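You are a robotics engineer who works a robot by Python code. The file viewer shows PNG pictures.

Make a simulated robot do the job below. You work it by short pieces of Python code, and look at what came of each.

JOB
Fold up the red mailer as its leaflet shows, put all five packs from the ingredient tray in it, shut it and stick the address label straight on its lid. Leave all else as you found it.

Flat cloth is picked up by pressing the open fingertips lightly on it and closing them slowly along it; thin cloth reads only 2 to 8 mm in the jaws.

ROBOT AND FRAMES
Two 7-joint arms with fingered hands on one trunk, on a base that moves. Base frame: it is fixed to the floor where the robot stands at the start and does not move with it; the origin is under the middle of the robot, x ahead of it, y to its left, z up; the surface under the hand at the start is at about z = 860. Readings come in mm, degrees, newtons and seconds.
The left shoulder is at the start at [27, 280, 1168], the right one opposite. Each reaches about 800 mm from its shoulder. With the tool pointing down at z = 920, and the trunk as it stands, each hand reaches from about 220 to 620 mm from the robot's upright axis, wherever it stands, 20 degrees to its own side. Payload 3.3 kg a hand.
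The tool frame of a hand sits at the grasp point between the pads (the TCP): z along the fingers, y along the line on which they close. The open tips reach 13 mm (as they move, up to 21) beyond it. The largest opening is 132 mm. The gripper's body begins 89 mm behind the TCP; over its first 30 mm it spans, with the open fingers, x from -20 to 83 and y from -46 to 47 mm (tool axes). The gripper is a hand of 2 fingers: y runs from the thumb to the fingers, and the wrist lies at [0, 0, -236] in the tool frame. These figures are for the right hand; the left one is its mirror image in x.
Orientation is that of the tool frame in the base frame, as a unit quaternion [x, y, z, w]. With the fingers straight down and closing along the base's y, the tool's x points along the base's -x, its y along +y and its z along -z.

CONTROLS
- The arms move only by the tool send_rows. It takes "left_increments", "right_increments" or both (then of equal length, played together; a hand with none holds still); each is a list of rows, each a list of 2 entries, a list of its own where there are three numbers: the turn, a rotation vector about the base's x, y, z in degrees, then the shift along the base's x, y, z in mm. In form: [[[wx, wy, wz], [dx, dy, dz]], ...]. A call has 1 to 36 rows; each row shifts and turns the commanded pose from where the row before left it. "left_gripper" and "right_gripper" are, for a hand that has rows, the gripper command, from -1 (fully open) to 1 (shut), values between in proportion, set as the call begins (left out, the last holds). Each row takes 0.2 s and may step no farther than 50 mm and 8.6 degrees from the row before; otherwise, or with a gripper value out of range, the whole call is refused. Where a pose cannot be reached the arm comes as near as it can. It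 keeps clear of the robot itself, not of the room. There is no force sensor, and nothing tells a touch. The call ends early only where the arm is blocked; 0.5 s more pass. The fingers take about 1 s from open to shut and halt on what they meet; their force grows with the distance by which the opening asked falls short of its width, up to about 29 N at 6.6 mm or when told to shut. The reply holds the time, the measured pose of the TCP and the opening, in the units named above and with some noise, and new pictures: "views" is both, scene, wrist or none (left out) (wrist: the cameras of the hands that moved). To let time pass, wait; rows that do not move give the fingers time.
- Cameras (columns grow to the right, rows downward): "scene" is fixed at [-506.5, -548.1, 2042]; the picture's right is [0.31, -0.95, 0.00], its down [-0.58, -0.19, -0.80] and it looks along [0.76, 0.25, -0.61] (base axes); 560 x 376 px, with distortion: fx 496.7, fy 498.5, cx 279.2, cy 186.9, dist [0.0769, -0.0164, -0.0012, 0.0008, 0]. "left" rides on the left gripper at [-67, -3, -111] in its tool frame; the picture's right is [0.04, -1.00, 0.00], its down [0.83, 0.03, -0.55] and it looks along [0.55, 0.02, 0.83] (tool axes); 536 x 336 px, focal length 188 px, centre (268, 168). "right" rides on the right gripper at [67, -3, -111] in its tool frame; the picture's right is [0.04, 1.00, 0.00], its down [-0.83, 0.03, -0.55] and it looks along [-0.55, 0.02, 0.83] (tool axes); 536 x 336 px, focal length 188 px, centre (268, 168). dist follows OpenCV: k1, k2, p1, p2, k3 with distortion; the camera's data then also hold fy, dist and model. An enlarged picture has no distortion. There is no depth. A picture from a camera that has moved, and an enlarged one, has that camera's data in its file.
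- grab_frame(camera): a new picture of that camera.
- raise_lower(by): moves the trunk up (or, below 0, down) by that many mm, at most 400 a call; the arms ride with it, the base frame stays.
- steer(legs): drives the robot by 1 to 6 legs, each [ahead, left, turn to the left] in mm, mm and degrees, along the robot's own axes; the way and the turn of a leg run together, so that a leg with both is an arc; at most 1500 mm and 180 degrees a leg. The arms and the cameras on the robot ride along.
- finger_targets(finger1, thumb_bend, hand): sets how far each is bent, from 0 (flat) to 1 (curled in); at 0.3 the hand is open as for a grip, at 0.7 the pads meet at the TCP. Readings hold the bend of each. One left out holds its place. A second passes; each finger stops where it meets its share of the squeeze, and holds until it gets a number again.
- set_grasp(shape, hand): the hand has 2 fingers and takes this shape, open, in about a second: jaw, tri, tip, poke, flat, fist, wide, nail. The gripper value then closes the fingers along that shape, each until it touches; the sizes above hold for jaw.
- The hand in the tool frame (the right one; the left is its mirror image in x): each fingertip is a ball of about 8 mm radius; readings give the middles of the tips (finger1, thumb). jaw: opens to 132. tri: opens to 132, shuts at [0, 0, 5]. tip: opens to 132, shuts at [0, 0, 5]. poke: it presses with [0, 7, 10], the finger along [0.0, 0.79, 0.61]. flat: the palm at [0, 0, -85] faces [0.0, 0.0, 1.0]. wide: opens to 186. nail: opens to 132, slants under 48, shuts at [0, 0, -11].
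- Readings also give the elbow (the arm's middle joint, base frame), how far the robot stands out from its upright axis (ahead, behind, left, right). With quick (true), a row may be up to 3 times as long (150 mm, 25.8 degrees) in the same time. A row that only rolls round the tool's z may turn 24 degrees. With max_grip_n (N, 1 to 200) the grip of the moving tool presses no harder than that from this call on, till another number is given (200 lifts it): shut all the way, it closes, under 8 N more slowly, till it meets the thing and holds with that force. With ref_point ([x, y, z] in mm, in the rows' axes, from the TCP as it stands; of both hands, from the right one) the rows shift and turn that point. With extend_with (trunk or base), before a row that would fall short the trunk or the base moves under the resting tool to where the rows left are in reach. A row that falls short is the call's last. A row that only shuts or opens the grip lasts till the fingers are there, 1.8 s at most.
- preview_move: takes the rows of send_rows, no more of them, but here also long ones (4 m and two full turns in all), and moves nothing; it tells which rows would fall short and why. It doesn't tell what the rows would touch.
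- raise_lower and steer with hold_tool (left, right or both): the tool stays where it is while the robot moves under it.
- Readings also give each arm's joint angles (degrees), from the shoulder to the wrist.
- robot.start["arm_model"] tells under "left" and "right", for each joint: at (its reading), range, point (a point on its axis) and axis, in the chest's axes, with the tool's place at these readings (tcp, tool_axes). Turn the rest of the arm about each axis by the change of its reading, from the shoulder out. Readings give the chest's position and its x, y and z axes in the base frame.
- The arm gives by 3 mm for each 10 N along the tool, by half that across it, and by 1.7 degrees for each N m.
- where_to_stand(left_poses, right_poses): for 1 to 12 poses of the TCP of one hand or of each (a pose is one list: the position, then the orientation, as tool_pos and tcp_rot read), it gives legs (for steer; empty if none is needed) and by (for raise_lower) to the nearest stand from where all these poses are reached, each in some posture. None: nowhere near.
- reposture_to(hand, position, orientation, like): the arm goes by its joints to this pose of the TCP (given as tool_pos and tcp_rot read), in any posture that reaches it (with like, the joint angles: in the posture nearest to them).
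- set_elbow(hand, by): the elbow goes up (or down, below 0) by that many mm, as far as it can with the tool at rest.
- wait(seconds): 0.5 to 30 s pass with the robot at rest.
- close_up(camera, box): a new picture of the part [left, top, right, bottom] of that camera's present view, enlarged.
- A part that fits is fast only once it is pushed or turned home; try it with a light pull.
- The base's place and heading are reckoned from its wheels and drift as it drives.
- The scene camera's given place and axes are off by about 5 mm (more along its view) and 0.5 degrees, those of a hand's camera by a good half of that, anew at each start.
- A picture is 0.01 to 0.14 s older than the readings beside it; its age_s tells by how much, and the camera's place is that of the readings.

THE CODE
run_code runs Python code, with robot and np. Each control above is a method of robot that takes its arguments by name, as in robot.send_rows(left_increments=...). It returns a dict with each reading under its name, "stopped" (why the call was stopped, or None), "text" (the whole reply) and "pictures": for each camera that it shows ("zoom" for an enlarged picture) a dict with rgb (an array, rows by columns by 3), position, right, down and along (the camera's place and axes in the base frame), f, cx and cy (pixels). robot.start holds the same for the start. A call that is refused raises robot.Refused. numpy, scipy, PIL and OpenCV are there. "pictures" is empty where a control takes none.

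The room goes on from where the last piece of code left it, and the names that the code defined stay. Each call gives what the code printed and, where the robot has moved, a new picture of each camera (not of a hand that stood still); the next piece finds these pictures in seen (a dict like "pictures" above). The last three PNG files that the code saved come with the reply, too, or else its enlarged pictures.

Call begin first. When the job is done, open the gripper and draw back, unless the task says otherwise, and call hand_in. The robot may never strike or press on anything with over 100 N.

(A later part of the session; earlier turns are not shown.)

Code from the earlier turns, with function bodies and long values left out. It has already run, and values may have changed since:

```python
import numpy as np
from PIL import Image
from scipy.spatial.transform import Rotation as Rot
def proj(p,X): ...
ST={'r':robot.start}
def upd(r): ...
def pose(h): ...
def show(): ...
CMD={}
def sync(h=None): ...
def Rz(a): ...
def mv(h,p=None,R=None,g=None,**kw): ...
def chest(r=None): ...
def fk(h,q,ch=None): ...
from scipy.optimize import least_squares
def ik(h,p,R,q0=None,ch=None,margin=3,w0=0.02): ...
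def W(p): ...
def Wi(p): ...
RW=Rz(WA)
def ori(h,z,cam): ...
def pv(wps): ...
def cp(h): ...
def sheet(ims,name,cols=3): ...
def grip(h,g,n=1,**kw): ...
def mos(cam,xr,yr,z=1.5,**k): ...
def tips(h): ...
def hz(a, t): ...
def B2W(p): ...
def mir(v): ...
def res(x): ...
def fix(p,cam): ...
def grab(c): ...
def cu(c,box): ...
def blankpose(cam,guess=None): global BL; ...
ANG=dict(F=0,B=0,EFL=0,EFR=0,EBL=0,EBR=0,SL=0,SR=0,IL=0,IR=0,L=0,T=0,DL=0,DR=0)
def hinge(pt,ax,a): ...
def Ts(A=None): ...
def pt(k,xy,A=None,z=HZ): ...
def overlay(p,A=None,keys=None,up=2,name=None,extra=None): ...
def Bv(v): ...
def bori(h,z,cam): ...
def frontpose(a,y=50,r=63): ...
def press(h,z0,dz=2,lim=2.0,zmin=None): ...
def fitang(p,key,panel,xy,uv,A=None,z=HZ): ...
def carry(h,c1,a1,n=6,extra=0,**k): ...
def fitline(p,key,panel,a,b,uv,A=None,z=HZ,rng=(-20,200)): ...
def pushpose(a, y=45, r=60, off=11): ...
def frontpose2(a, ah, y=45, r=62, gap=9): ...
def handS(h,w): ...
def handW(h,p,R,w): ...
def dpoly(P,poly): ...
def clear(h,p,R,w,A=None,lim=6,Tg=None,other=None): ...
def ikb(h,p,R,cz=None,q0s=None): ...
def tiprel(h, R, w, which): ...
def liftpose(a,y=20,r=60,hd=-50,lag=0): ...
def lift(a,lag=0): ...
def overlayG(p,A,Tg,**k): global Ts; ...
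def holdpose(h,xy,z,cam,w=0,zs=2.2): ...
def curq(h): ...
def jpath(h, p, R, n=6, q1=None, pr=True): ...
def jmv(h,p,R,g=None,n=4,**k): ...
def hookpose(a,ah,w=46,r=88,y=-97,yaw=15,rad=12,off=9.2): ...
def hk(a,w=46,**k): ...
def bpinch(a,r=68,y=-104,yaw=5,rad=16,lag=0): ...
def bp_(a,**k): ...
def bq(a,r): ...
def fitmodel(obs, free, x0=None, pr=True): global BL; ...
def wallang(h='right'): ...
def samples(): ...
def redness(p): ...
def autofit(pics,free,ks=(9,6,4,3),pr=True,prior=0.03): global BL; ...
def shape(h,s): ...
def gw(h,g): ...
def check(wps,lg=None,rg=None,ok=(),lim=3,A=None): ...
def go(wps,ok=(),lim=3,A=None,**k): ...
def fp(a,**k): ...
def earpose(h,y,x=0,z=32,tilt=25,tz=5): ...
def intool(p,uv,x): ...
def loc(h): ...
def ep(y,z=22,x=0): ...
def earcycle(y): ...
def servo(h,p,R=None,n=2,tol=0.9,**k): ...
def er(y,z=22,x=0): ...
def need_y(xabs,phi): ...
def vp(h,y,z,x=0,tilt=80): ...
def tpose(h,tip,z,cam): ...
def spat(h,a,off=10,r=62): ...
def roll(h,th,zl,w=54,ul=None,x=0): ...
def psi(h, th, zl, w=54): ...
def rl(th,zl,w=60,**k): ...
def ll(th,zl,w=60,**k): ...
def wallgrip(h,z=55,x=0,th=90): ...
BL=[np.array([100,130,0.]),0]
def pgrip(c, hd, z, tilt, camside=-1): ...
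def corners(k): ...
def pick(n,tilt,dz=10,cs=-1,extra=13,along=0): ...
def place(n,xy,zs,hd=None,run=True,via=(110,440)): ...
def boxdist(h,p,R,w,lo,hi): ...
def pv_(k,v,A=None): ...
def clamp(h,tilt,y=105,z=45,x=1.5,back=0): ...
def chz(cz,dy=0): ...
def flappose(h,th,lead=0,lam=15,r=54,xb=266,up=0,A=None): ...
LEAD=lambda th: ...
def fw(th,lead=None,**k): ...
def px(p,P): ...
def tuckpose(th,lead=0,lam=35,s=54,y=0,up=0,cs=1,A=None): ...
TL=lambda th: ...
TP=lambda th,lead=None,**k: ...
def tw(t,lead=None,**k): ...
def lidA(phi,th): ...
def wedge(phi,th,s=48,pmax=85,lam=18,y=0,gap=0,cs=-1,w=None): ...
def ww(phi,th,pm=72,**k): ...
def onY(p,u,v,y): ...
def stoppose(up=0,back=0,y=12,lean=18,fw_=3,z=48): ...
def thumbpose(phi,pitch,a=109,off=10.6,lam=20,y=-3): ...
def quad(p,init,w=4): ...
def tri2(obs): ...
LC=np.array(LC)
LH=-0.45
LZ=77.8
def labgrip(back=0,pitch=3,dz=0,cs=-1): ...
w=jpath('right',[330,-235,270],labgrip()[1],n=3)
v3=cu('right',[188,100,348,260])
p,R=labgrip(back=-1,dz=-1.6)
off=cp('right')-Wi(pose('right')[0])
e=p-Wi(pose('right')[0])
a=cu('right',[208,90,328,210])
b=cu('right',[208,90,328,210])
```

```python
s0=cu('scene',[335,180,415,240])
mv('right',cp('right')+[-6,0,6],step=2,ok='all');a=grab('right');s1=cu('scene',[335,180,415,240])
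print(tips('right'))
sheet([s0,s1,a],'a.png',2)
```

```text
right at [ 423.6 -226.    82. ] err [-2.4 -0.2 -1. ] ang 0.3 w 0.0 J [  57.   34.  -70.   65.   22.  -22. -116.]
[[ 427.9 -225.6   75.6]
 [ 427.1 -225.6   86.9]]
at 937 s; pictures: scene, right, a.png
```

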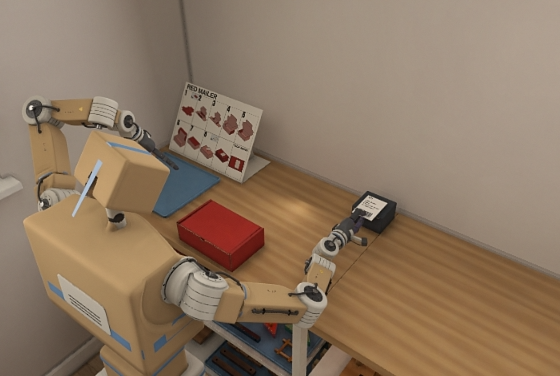

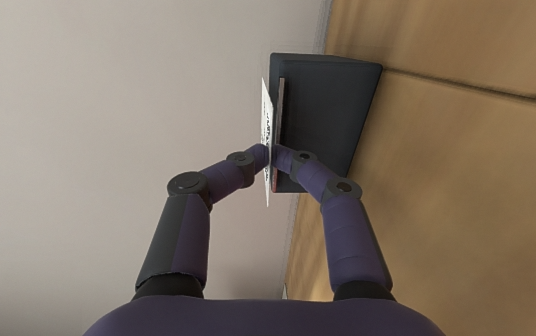

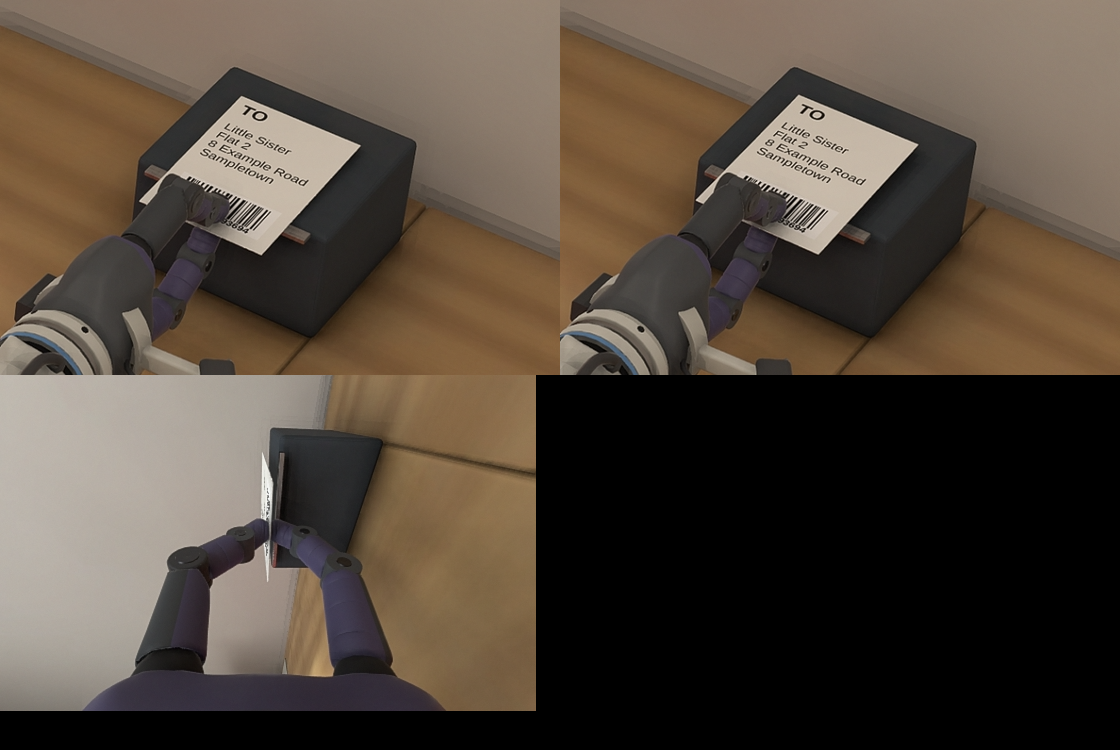

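```python
mv('right',cp('right')+[-40,0,60],step=10,ok='all')
def chs(dx,dy,cz):
    ch=chest();return (ch[0]+RW.apply([dx,dy,cz-Wi(ch[0])[2]]),ch[1])
def labplace(pitch=17,up=0):
    d=Bv(hz(0,pitch));c=B2W([0.5+56.8,-20,78+up])-102*d;return c-5*d,ori('right',d,[0,-1,0])
def lpress(xy,z,tilt=50,hd=-60,cam=None):
    d=Bv(hz(hd,tilt));return B2W([xy[0],xy[1],z])-5*d,ori('left',d,[0,0,1] if cam is None else cam)
for dx,dy,cz in((-150,0,380),(-200,0,380),(-150,60,380),(-200,60,380),(-200,60,320),(-150,60,320)):
    p,R=labplace();q,e=ik('right',W(p),R,np.array([60,10,-100,100,0,-40,-70.]),chs(dx,dy,cz),margin=8,w0=0.01);P=fk('right',q,chs(dx,dy,cz))[2]
    p,R=lpress((45,-20),88);q2,e2=ik('left',W(p),R,np.array([70,30,-90,70,-40,10,130.]),chs(dx,dy,cz),margin=8,w0=0.01)
    print(dx,dy,cz,np.round(q),round(e,1),np.round(Wi(P[3])),'| L',np.round(q2),round(e2,1))
show()
```

```text
right at [ 383.9 -224.   142.2] err [-2.1  1.8 -0.8] ang 0.5 w 0.0 J [  58.   44.  -68.   87.   20.  -35. -118.]
-150 0 380 [  73.   -4. -111.   89.   -2.  -95.  -67.] 0.0 [-157. -131.  276.] | L [ 85.   4. -86.  40. -51.  10. 155.] 0.0
-200 0 380 [  73.   -4. -109.   79.   -0.  -85.  -71.] 0.0 [-207. -129.  278.] | L [  87.  -11. -111.   11.  -38.   37.  164.] 18.4
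-150 60 380 [  77.    6. -115.  101.   -3.  -96.  -62.] 0.0 [-148. -123.  293.] | L [  88.  -11. -100.   24.  -44.   21.  164.] 0.0
-200 60 380 [  77.    6. -113.   91.    1.  -85.  -68.] 0.0 [-198. -123.  294.] | L [  86.  -15. -105.   13.  -39.   27.  164.] 34.1
-200 60 320 [  77.   11. -100.   98.   -5.  -89.  -76.] 0.0 [-197. -142.  239.] | L [  93.  -15. -103.   14.  -45.   29.  164.] 30.8
-150 60 320 [  76.   11. -102.  108.   -6.  -99.  -73.] 0.0 [-149. -143.  234.] | L [ 94.  -9. -94.  28. -51.  19. 164.] 0.0
left [ 730.7  280.3 1090.3] [0.951, -0.166, 0.256, 0.046] w 131.5 J [146.5, 48.1, -104.5, 124.3, -83.8, 15.1, 74.9] elb [556.2, 531.9, 1314.9]
right [ 782.5 -403.9 1002.2] [-0.416, 0.591, -0.567, 0.396] w 0.0 J [57.8, 44.5, -68.0, 87.4, 19.5, -35.0, -117.7] elb [295.3, -376.5, 1026.7]
t 939.0 base [239.9, 133.1, -19.6] chest [255.0, 130.9, 1144.6] out [704.0, 301.0, 545.0, 539.0] [-426.0, 334.0]
at 939 s; pictures: scene, right
```

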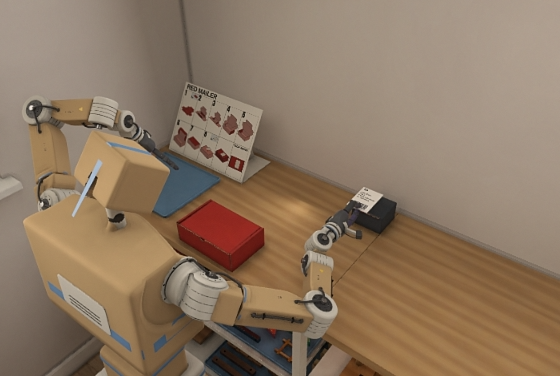

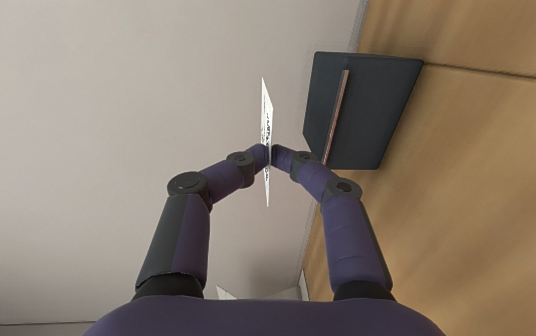

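```python
upd(robot.raise_lower(by=95));print(ST['r']['stopped'])
upd(robot.steer(legs=[[-140,40,0]]));print(ST['r']['stopped'],ST['r']['text'][:200])
sync('left');sync('right');print(Wi(chest()[0]),cp('left'),cp('right'));show()
p,R=labplace(20,up=45)
w=[{'right':([150,-60,190],Rot.from_rotvec((R*CMD['right'][1].inv()).as_rotvec()*.5)*CMD['right'][1])},{'right':(p,R)},{'right':labplace(20)}];pv(w);print(p,check(w[:2],lim=10))
VT=(np.array([110,200,200.]),ori('left',hz(-50,35),[0,0,1]))
print(np.round(ik('left',W(VT[0]),VT[1],np.array([85,4,-86,40,-51,10,155.]),margin=6)[0]))
VT2=(np.array([80,230,200.]),ori('left',hz(-50,65),[0.3,1,0]))
print(np.round(ik('left',W(VT2[0]),VT2[1],np.array([105,30,-116,60,-51,30,-20.]),margin=6)[0]))
```

```text
None
None t: 942.7
left_tool_pos: [615.4, 366.5, 1183.7]
left_tcp_rot: [0.951, -0.165, 0.256, 0.046]
left_width: 131.5
left_shape: jaw
left_bend: [0.29, 0.3]
left_fingertips: [[-0.8, 74.2, 4.4], [0.0, -74.5, 4.
[-434.4  143.9  377.3] [-31.9 445.7 323.7] [ 249.5 -182.8  237.3]
left [ 615.4  366.5 1183.7] [0.951, -0.165, 0.256, 0.046] w 131.5 J [144.3, 47.7, -104.1, 122.6, -84.1, 14.7, 73.7] elb [435.1, 618.3, 1407.2]
right [ 669.7 -320.  1097.3] [-0.416, 0.592, -0.565, 0.396] w 0.0 J [53.6, 42.4, -61.4, 85.7, 16.4, -33.6, -120.6] elb [176.6, -282.9, 1107.8]
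t 942.7 base [129.8, 221.4, -19.4] chest [135.0, 217.2, 1237.3] out [706.0, 293.0, 543.0, 533.0] [-520.0, 241.0]
PV: every row is in reach
[ 53.1 113.8 159.6] {}
[ 64.  22. -42.  90. -66. -26. 166.]
[ 117.   14. -115.   79.  -51.   21.  -35.]
at 943 s; pictures: scene, right, left
```

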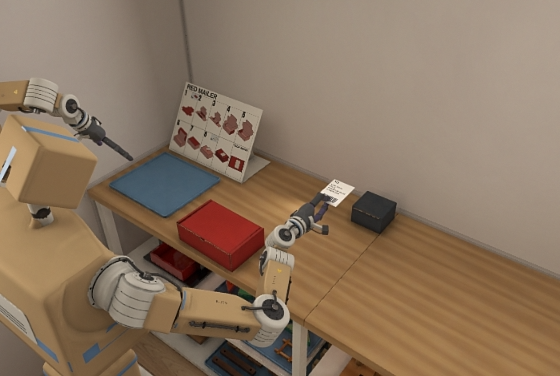

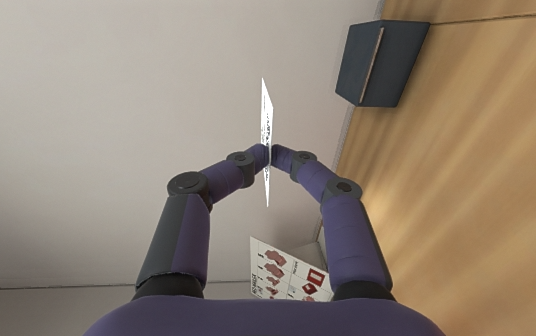

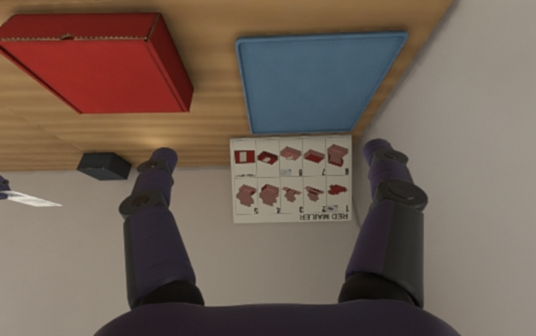

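```python
VT2=(np.array([95,190,200.]),ori('left',hz(-20,62),[0.0,1,0]))
w=jpath('left',*VT2,n=3);pv(w);go(w,lim=15)
pl=grab('left');overlay(pl,lidA(-1,90),name='o1.png')
mos('left',(0,200),(-10,280),z=78,s=3.5,grid=20,name='m.png')
```

```text
jpath left [ 114.    2. -107.   74.  -64.    4.  -17.] e 0.0
PV: every row is in reach
left at [ 94.6 188.6 201. ] err [-0.4 -1.4  1. ] ang 0.3 w 131.5 J [ 122.    0. -121.   80.  -51.   11.   -8.]
at 946 s; pictures: scene, left, o1.png, m.png
```

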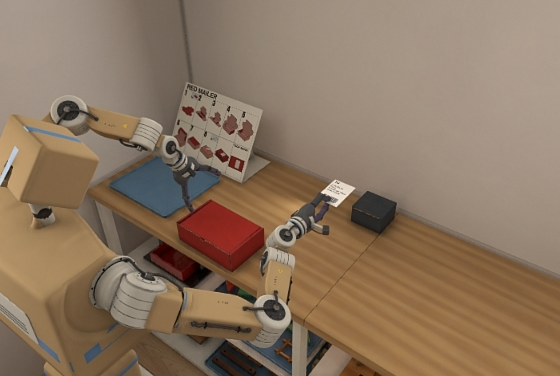

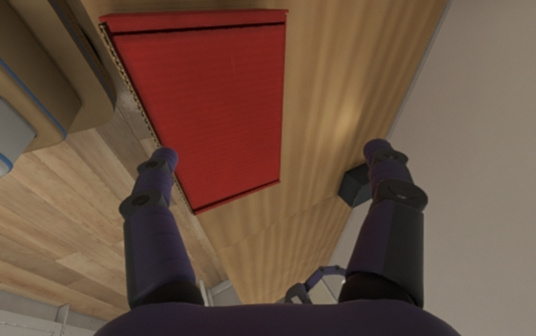

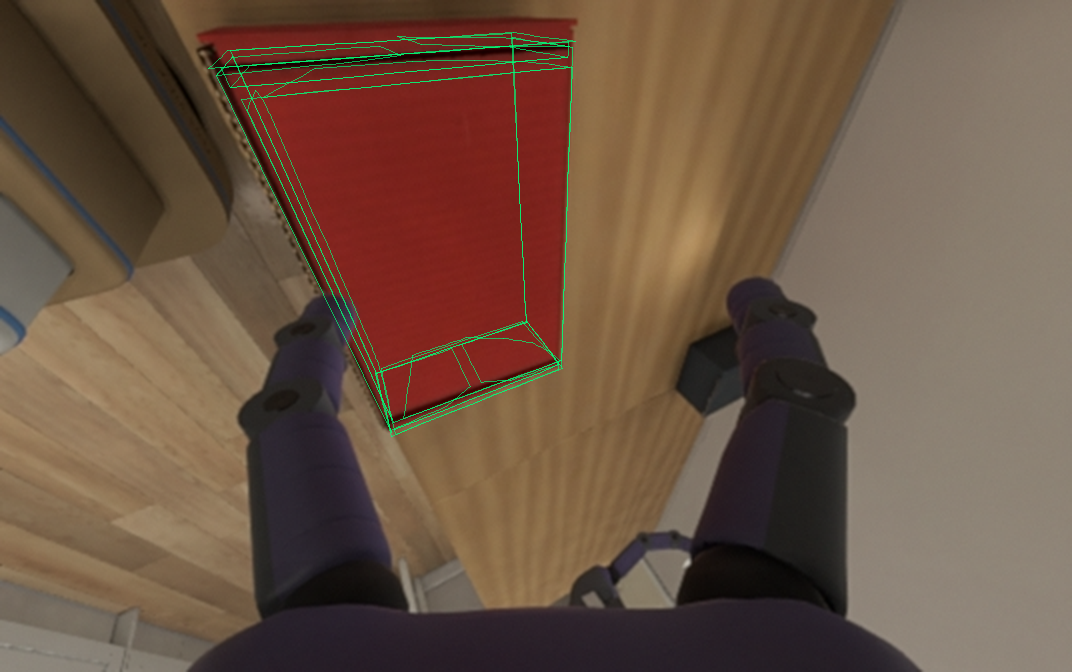

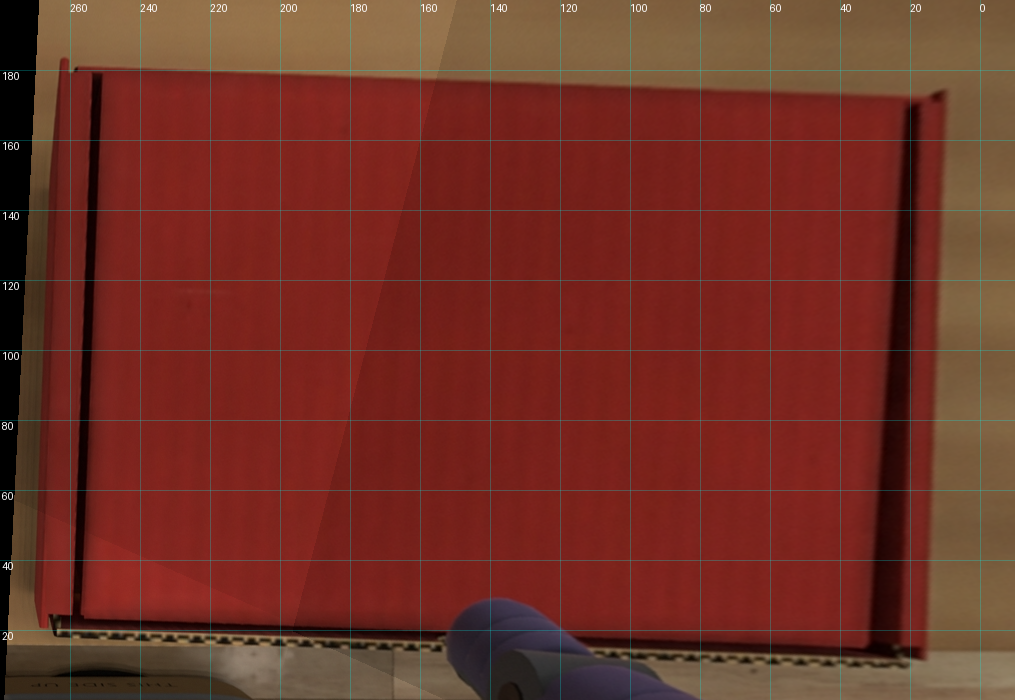

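```python
BL[0]=np.array([95.7,139.0,0]);BL[1]=-2.17;ANG.update(lidA(-1.5,88))
mv('left',[115,235,215],None)
p,R=labplace(20,up=40)
w=[{'right':([130,-60,190],Rot.from_rotvec((R*CMD['right'][1].inv()).as_rotvec()*.5)*CMD['right'][1])},{'right':(p+[0,-50,10],R)},{'right':(p,R)}];print(check(w,lim=15));go(w,step=20,lim=8)
pl=grab('left');pr=grab('right');print(tips('right'))
Image.fromarray(pl['rgb']).resize((1072,672),Image.BICUBIC).save('a.png');Image.fromarray(pr['rgb']).resize((1072,672),Image.BICUBIC).save('b.png')
```

```text
left at [116.6 236.9 215.8] err [1.6 1.9 0.8] ang 0.2 w 131.5 J [ 123.    6. -123.   78.  -50.   14.  -14.]
{}
right at [ 51.8 121.2 153.7] err [ 0.   0.5 -0.9] ang 0.2 w 0.0 J [  80.    1. -119.  103.   42. -103. -102.]
[[ 54.1 121.5 146.3]
 [ 56.5 121.5 157.4]]
at 953 s; pictures: scene, right, left, a.png, b.png
```

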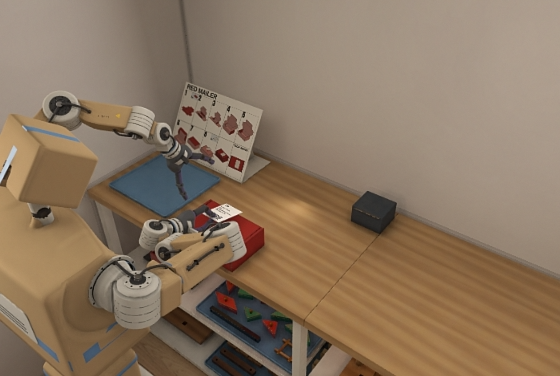

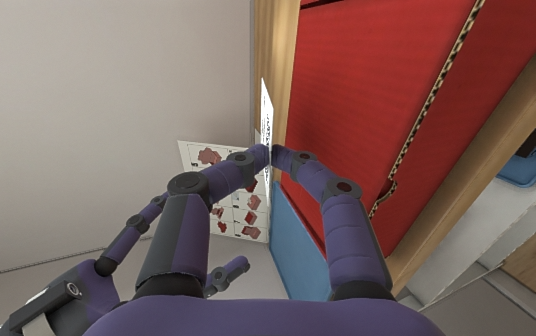

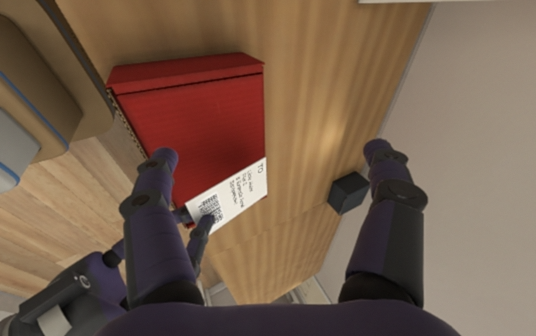

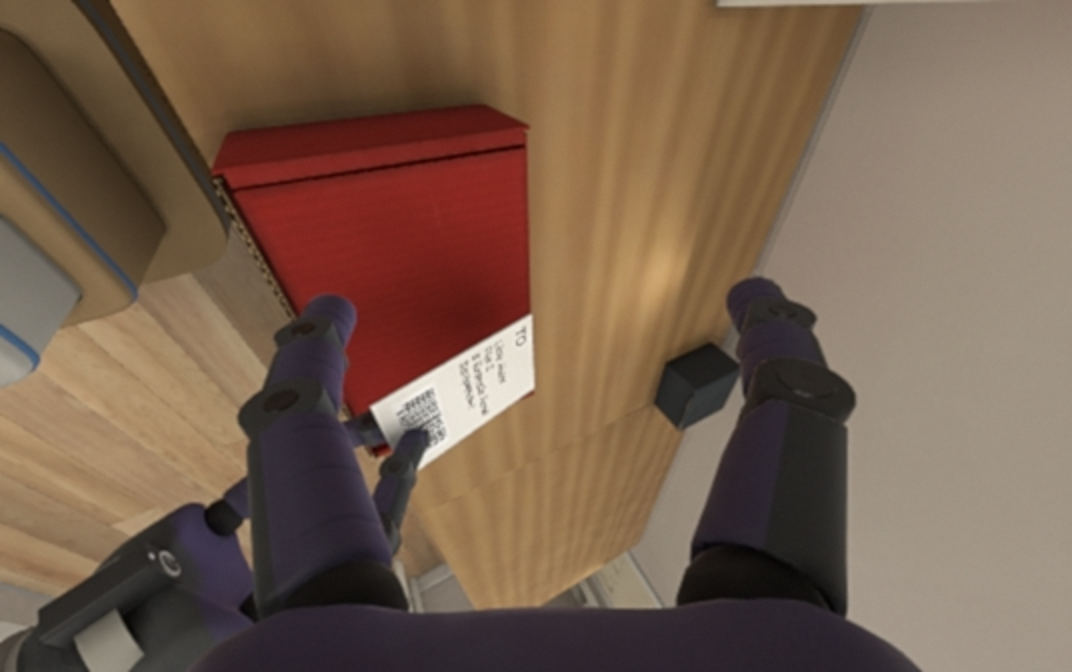

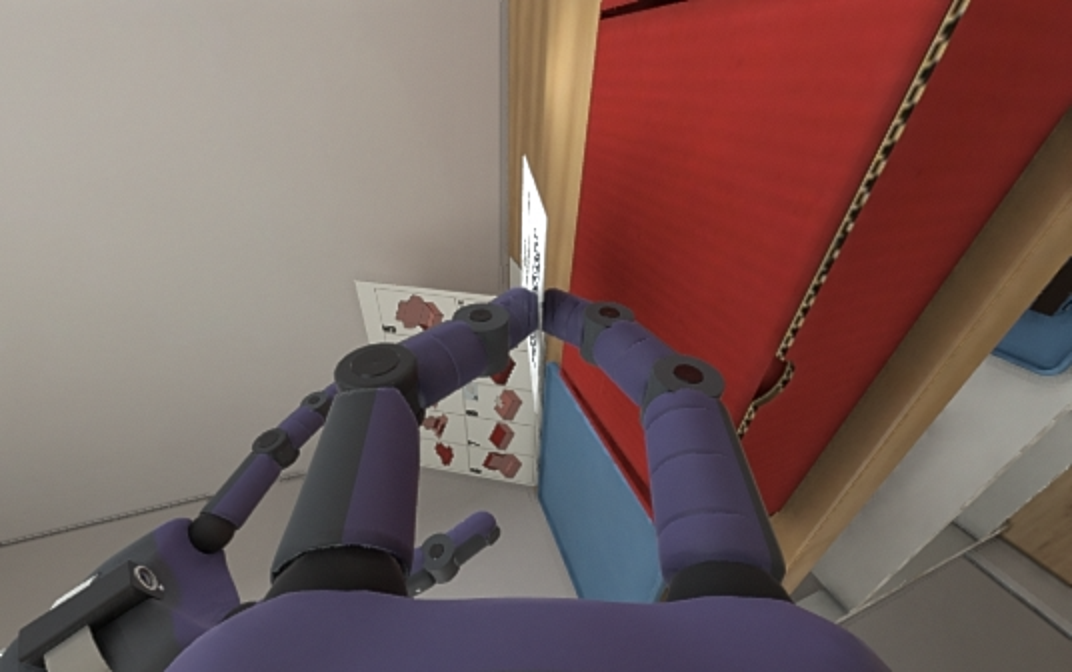

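```python
def z2z(z,p,uv):
    d=np.array(p['along'])+np.array(p['right'])*(uv[0]-p['cx'])/p['f']+np.array(p['down'])*(uv[1]-p['cy'])/p['f']
    return np.array([z['cx']+z['f']*(d@z['right'])/(d@z['along']),z['cy']+z['f']*(d@z['down'])/(d@z['along'])])
zl=cu('left',[170,145,290,245]);zr=cu('right',[198,68,338,218])
ini=[z2z(zl,pl,np.array(c)/2-.25) for c in((531,314),(534,389),(418,470),(369,407))]
ql=quad(zl,ini,w=5);print(ql,[z2z(zr,pr,np.array(c)/2-.25) for c in((524,156),(546,217),(536,415))])
im=Image.fromarray(zl['rgb']).resize((1072,672),Image.BICUBIC);from PIL import ImageDraw
ImageDraw.Draw(im).polygon([tuple(c*2+.5) for c in ql],outline=(0,255,0));im.save('a.png')
Image.fromarray(zr['rgb']).resize((1072,672),Image.BICUBIC).save('b.png')
```

```text
[[387.5  40.2]
 [391.6 164.4]
 [195.2 303.5]
 [113.2 198. ]] [array([254. ,  21.9]), array([278.6,  90.2]), array([267.4, 311.9])]
at 953 s; pictures: a.png, b.png
```

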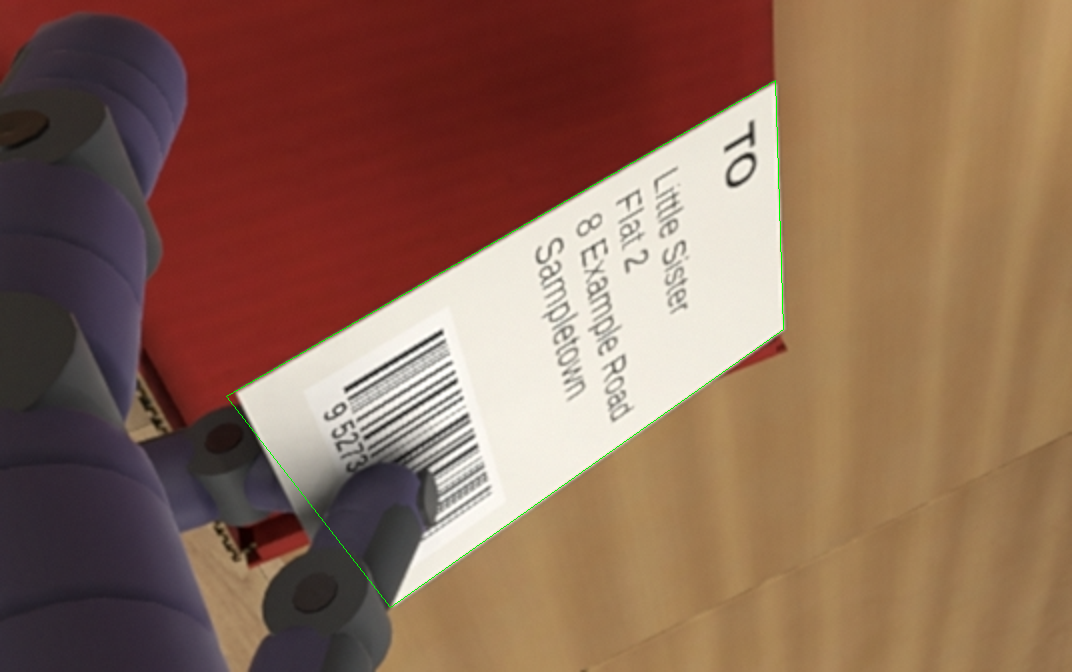

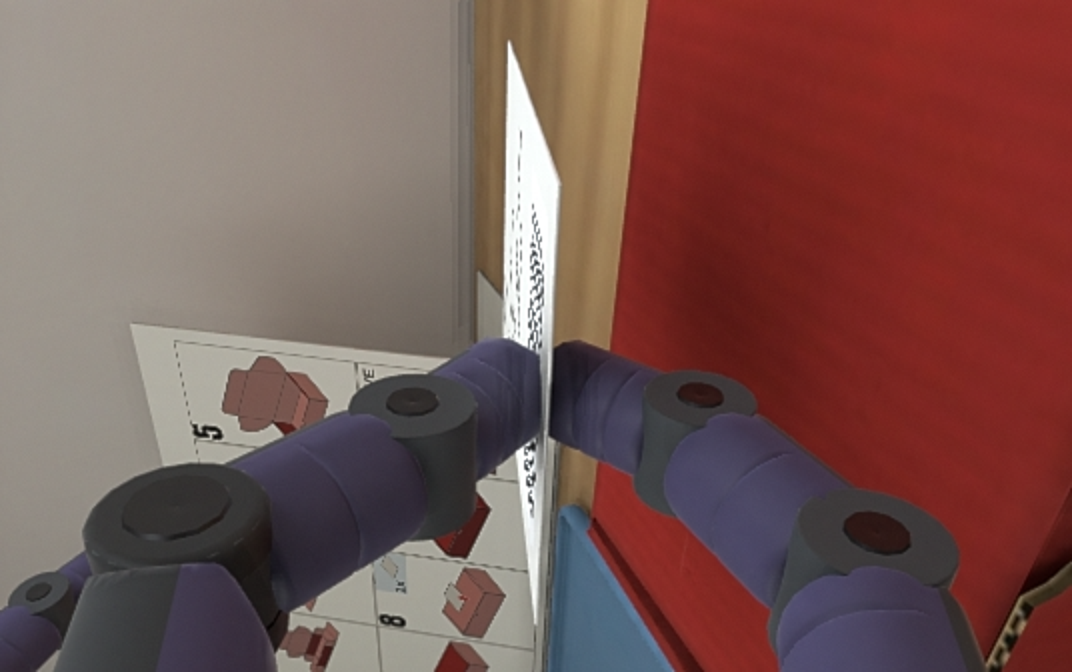

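```python
LM=np.array([[56.8,37.85,0],[56.8,-37.85,0],[-56.8,-37.85,0],[-56.8,37.85,0]])
obs=[(zl,0,ql[0]),(zl,1,ql[1]),(zl,3,np.array([235,392])/2-.25),(zr,1,np.array([508,40])/2-.25),(zr,2,np.array([560,183])/2-.25),(zr,3,np.array([535,627])/2-.25)]
def labc(x): return Rot.from_euler('ZYX',x[3:6],degrees=True).apply(LM)+x[:3]
def rf(x):
    C=labc(x);o=[]
    for p,i,uv in obs:
        P=B2W(C[i])+(x[6:9] if p is zl else 0);o+=list(np.ravel(proj(p,W(P)))-uv)
    return np.r_[o,x[6:9]*0.5]
s=least_squares(rf,[0,-20,135,0,18,0,0,0,0]);print(np.round(s.x,2),np.round(s.fun,1));C=labc(s.x);print(C)
p,R=pose('right');LT=R.inv().apply(np.array([W(B2W(c)) for c in C])-p);print('in tool',LT)
```

```text
[  4.4 -19.3 139.6   0.4  15.3  -0.4   0.2   4.    0.7] [-0.3  0.7 -0.3 -0.9  0.4  0.3 -0.6 -0.  -0.1  0.4  0.4 -0.2  0.1  2.   0.3]
[[ 58.8  18.9 124.4]
 [ 59.5 -56.8 124.9]
 [-50.1 -57.6 154.8]
 [-50.8  18.1 154.3]]
in tool [[-37.8  -7.9 106.1]
 [ 37.9  -7.7 106.2]
 [ 38.1   1.8  -7. ]
 [-37.6   1.5  -7.2]]
at 953 s; pictures: none, as the robot has not moved
```

```python
def mosL(cam,z,name):
    mos(cam,(0,200),(-10,280),z=z,s=3.5,grid=20,name=name)
mosL('left',79,'m.png')
pr=grab('right');overlay(pr,name='o2.png')
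```

```text
at 953 s; pictures: m.png, o2.png
```

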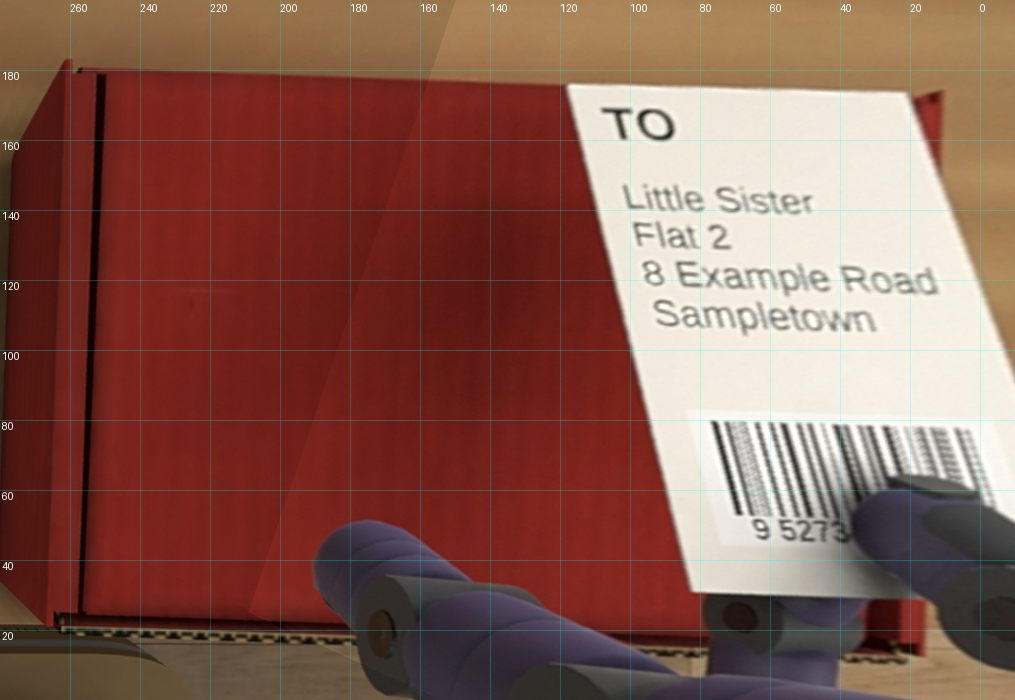

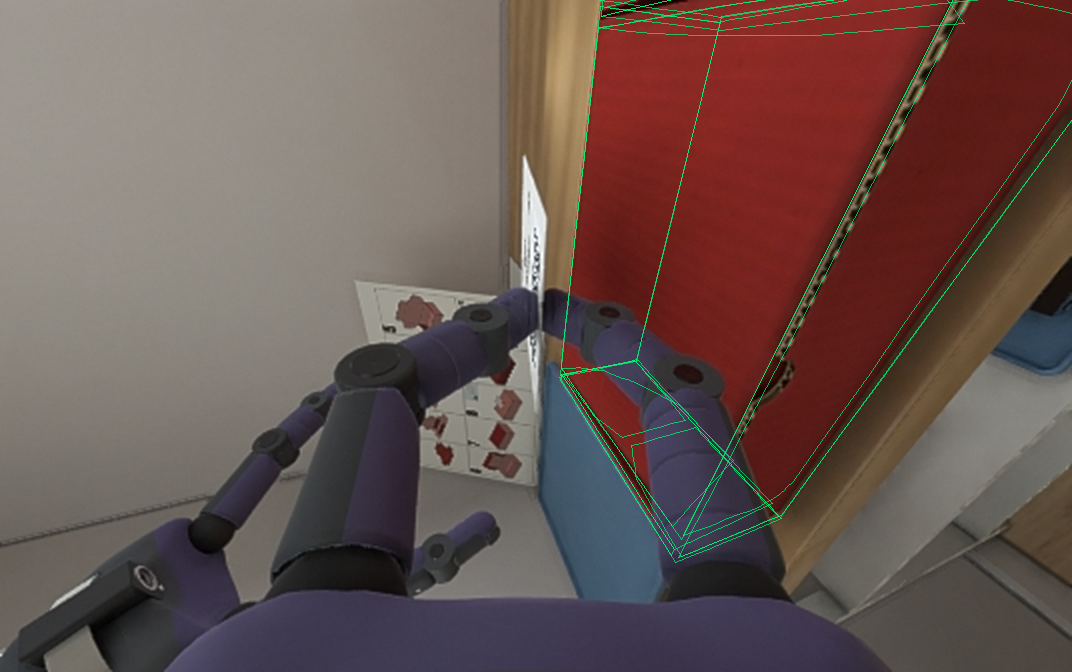

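```python
FE=LT[:2].mean(0)
Rm=pose('right')[1];Rc=CMD['right'][1]
dR=RW*Rz(BL[1])*Rot.from_euler('ZYX',[0,17.7,0],degrees=True)*(RW*Rz(BL[1])*Rot.from_euler('ZYX',[0.5,15.3,-0.4],degrees=True)).inv()
Rl=dR*Rc;Rlm=dR*Rm
def labtarget(gap): return B2W([57.5,-22,79.3+gap])-(RW.inv()*Rlm).apply(FE)
print(labtarget(0),clear('right',labtarget(0),Rlm,0,lim=8))
def faredge():
    p,R=pose('right');return Rz(-BL[1]).apply(Wi(p+R.apply(LT))-BL[0]) if False else np.array([Rz(-BL[1]).apply(Wi(p+R.apply(c))-BL[0]) for c in LT])
servo('right',labtarget(8),Rl,n=2,step=10,lim=0);print(faredge())
PP=lambda z,x=47,y=-20: lpress((x,y),z,tilt=48,hd=-48)
w=jpath('left',*PP(135),n=4,q1=np.array([85,4,-86,40,-51,10,155.]))
for x in w[:-1]: x['left']=(x['left'][0]+[0,15,25],x['left'][1])
pv(w+[{'left':PP(90)}]);print(check(w,lg=1,lim=15))
```

```text
[ 51.3 119.  112.6] {'F:f2': 4.8, 'L:f2': 7.2, 'L:f3': 7.5, 'T:f2': 7.3}
right servo at [ 51.5 120.7 120.7] cmd [ 51.3 118.8 121.8]
[[ 57.5  17.8  87.3]
 [ 57.6 -57.9  87. ]
 [-50.6 -58.  121.8]
 [-50.6  17.7 122. ]]
jpath left [ 79.   3. -66.  56. -58. -18. 166.] e 0.0
PV: every row is in reach
{}
at 955 s; pictures: scene, right
```

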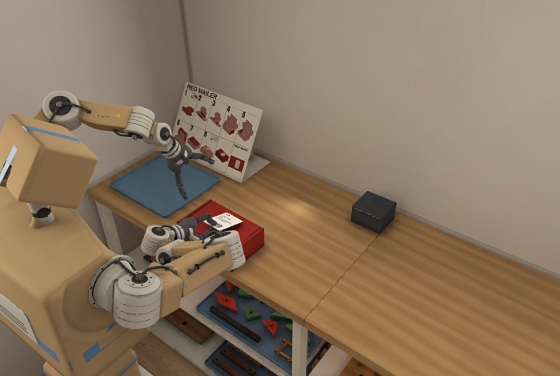

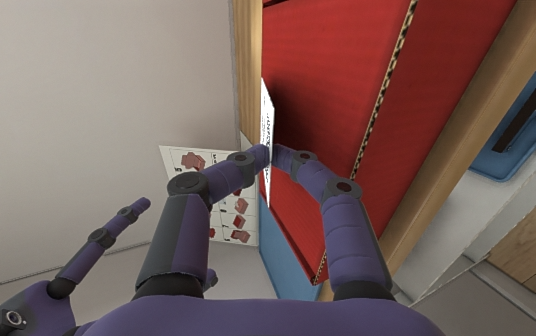

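```python
w=jpath('left',*PP(150,x=55,y=0),n=4,q1=np.array([85,4,-86,40,-51,10,155.]))
for x in w[:-1]: x['left']=(x['left'][0]+[0,15,25],x['left'][1])
go(w,lg=1-2*90/132,lim=12)
pl=grab('left');mosL('left',79,'m.png');mos('left',(100,200),(40,200),z=87,s=6,grid=10,name='m2.png')
```

```text
jpath left [ 82.   6. -67.  55. -60. -15. 166.] e 0.0
left at [149.4 138.7 154.5] err [ 0.9 -0.8  0.8] ang 0.5 w 88.6 J [ 79.   5. -60.  56. -62. -19. 162.]
at 963 s; pictures: scene, left, m.png, m2.png
```

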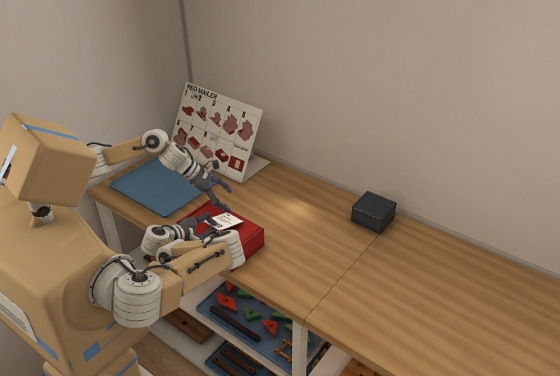

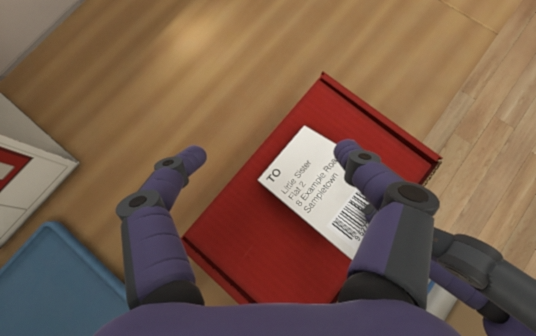

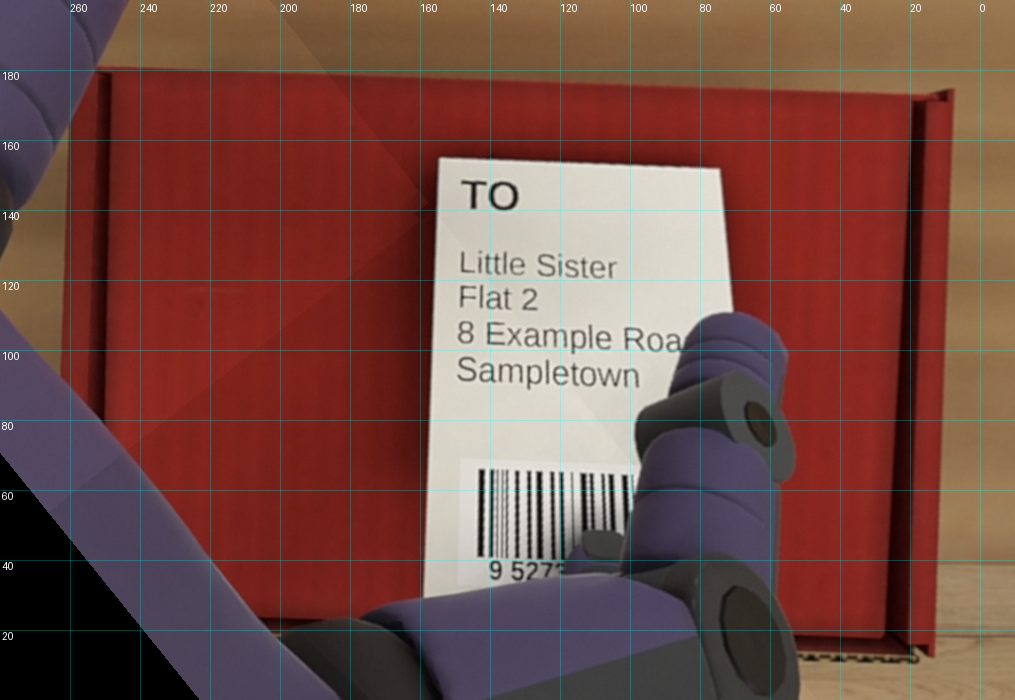

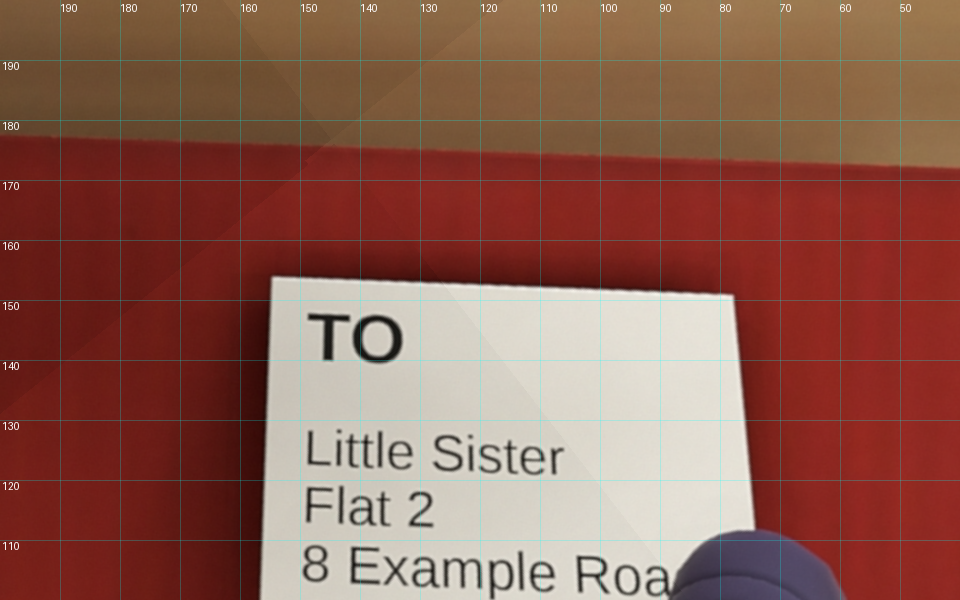

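```python
mv('right',cp('right')+[-0.5,-1.2,-8.3],step=3,ok='all');print(faredge(),loc('right'))
a=grab('left');b=cu('right',[218,50,338,190])
grip('left',1,n=4,max_grip_n=200)
servo('left',*PP(104,x=46,y=-19),n=1,step=12,lim=3);print(loc('left'))
c=cu('right',[198,50,338,190]);d=grab('left')
sheet([a,b,c,d],'a.png',2)
```

```text
right at [ 50.  117.5 113. ] err [-0.7 -0.1 -0.5] ang 0.4 w 0.0 J [  75.    1. -120.   99.   42.  -99. -101.]
[[ 56.1  14.3  79.3]
 [ 56.  -61.4  79.2]
 [-52.1 -61.3 114.2]
 [-51.9  14.4 114.2]] [[-42.6 -23.1 105. ]
 [-39.9 -22.8 116.5]]
left servo at [138.6 120.8 107.7] cmd [137.2 121.2 107.3]
[[ 48.8 -15.8 104.2]
 [ 40.4 -22.6 105.1]]
at 970 s; pictures: scene, right, left, a.png
```

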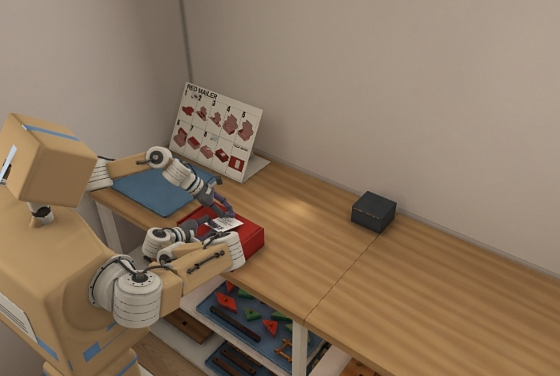

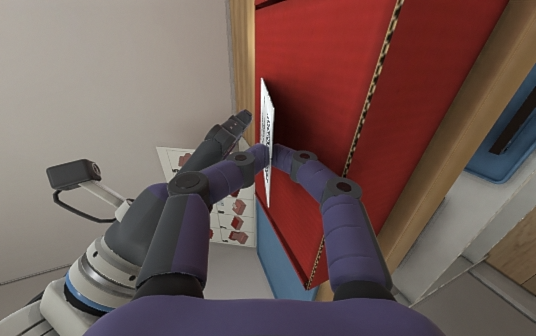

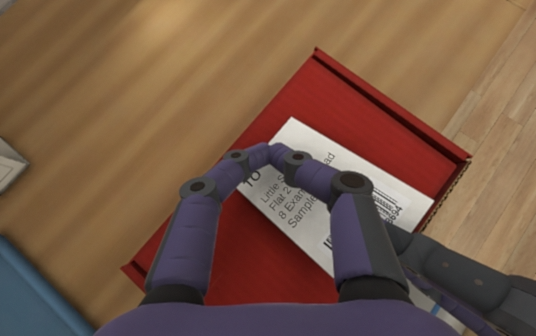

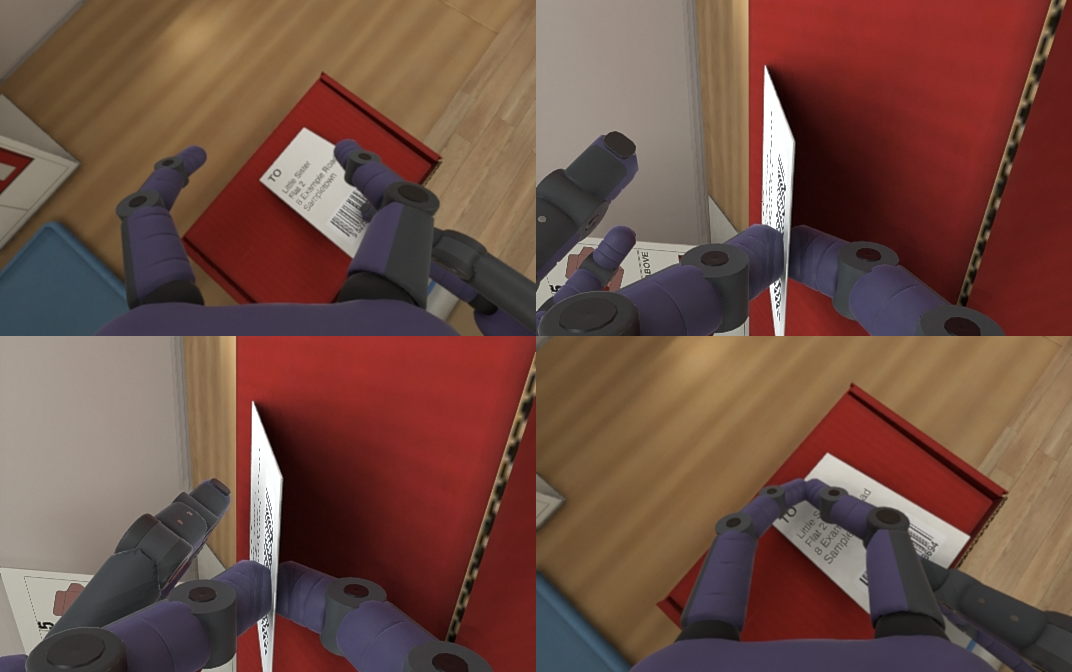

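```python
mv('left',cp('left')+Bv([5.5,0,-9]),step=4,ok='all');t=loc('left');print(t)
mv('left',cp('left')+Bv([np.clip(46-t[:,0].min(),-2,2),0,89.8-t[1,2]]),step=2,ok='all');print(loc('left'),ST['r']['left_fingertips'])
a=cu('right',[198,50,338,190])
print(ST['r']['right_bend'])
r=upd(robot.finger_targets(thumb_bend=0.60,hand='right'));print(r['right_bend'],loc('right'))
b=cu('right',[198,50,338,190]);c=grab('left')
sheet([a,b,c],'a.png',2)
```

```text
left at [144.4 119.4  99.6] err [ 1.6 -1.6  1.3] ang 0.4 w 0.0 J [ 71.   2. -58.  52. -56. -24. 154.]
[[ 54.6 -17.   96.1]
 [ 46.2 -23.8  97. ]]
left at [144.4 119.5  95.8] err [ 1.9 -1.5  4.7] ang 0.6 w 0.0 J [ 70.   2. -58.  53. -55. -24. 153.]
[[ 54.6 -16.9  92.3]
 [ 47.1 -21.4  93.8]] [[0.2, 4.4, 4.5], [0.4, -4.2, 2.3]]
[0.71, 0.72]
[0.71, 0.6] [[-42.7 -22.4 103.7]
 [-30.1 -22.4 133.5]]
at 973 s; pictures: scene, right, left, a.png
```

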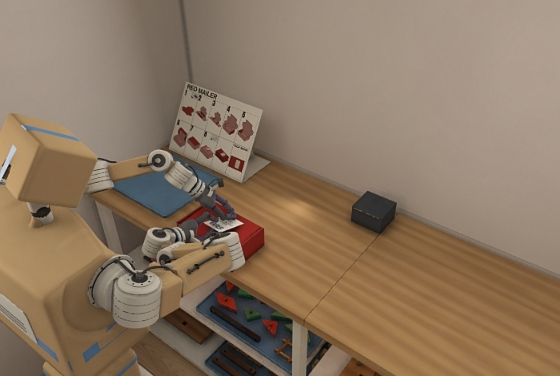

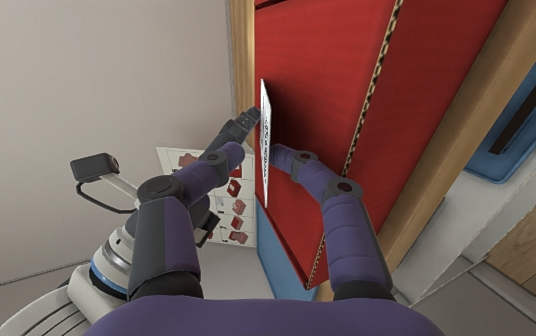

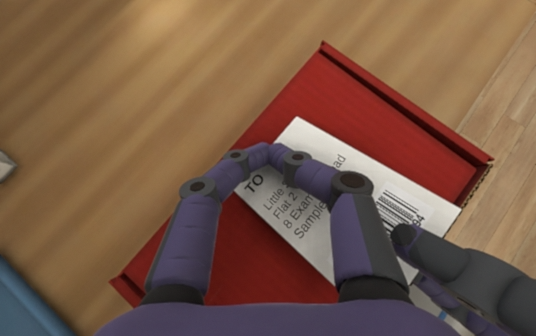

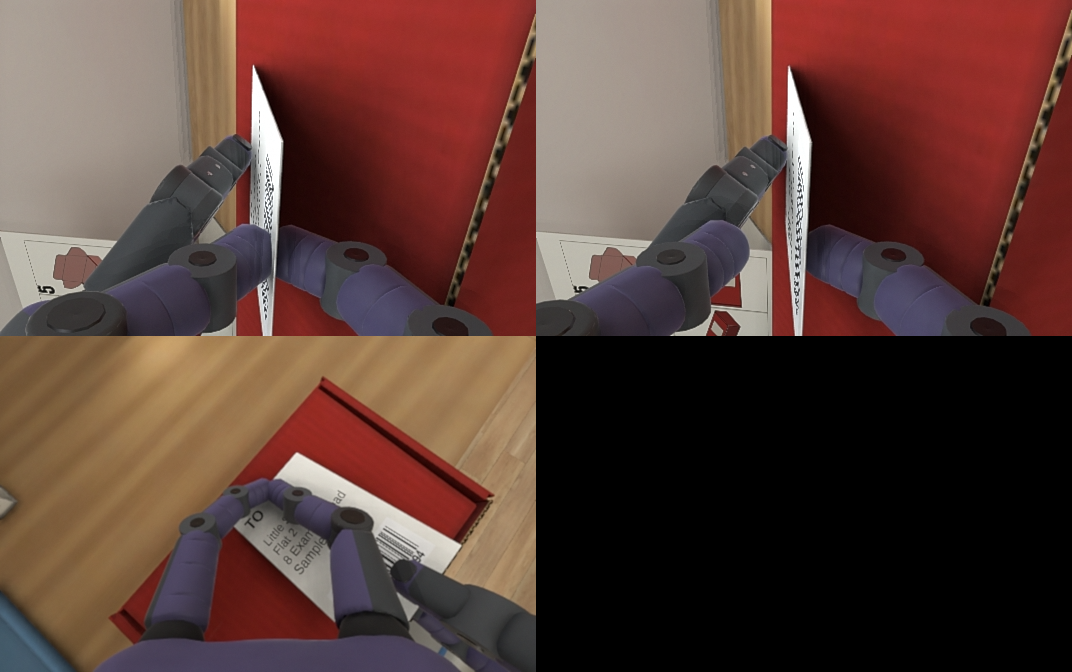

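```python
d=Bv([-np.cos(np.radians(12)),0,np.sin(np.radians(12))])
mv('right',cp('right')+10*d,step=2,ok='all');a=cu('right',[198,50,338,190]);al=grab('left')
mv('right',cp('right')+22*d,step=2,ok='all');b=cu('right',[198,50,338,190]);bl=grab('left')
print(loc('left'),loc('right'))
sheet([a,al,b,bl],'a.png',2)
```

```text
right at [ 40.4 117.7 116.2] err [-0.6 -0.3  0.6] ang 0.4 w 16.4 J [  76.    0. -122.  101.   42. -101.  -99.]
right at [ 19.2 117.8 119.2] err [-0.3 -1.  -0.9] ang 0.4 w 15.7 J [  79.   -2. -124.  105.   41. -106.  -94.]
[[ 54.  -15.7  90.6]
 [ 45.4 -22.1  91. ]] [[-73.5 -24.4 111.4]
 [-61.3 -23.6 140.2]]
at 977 s; pictures: scene, right, a.png
```

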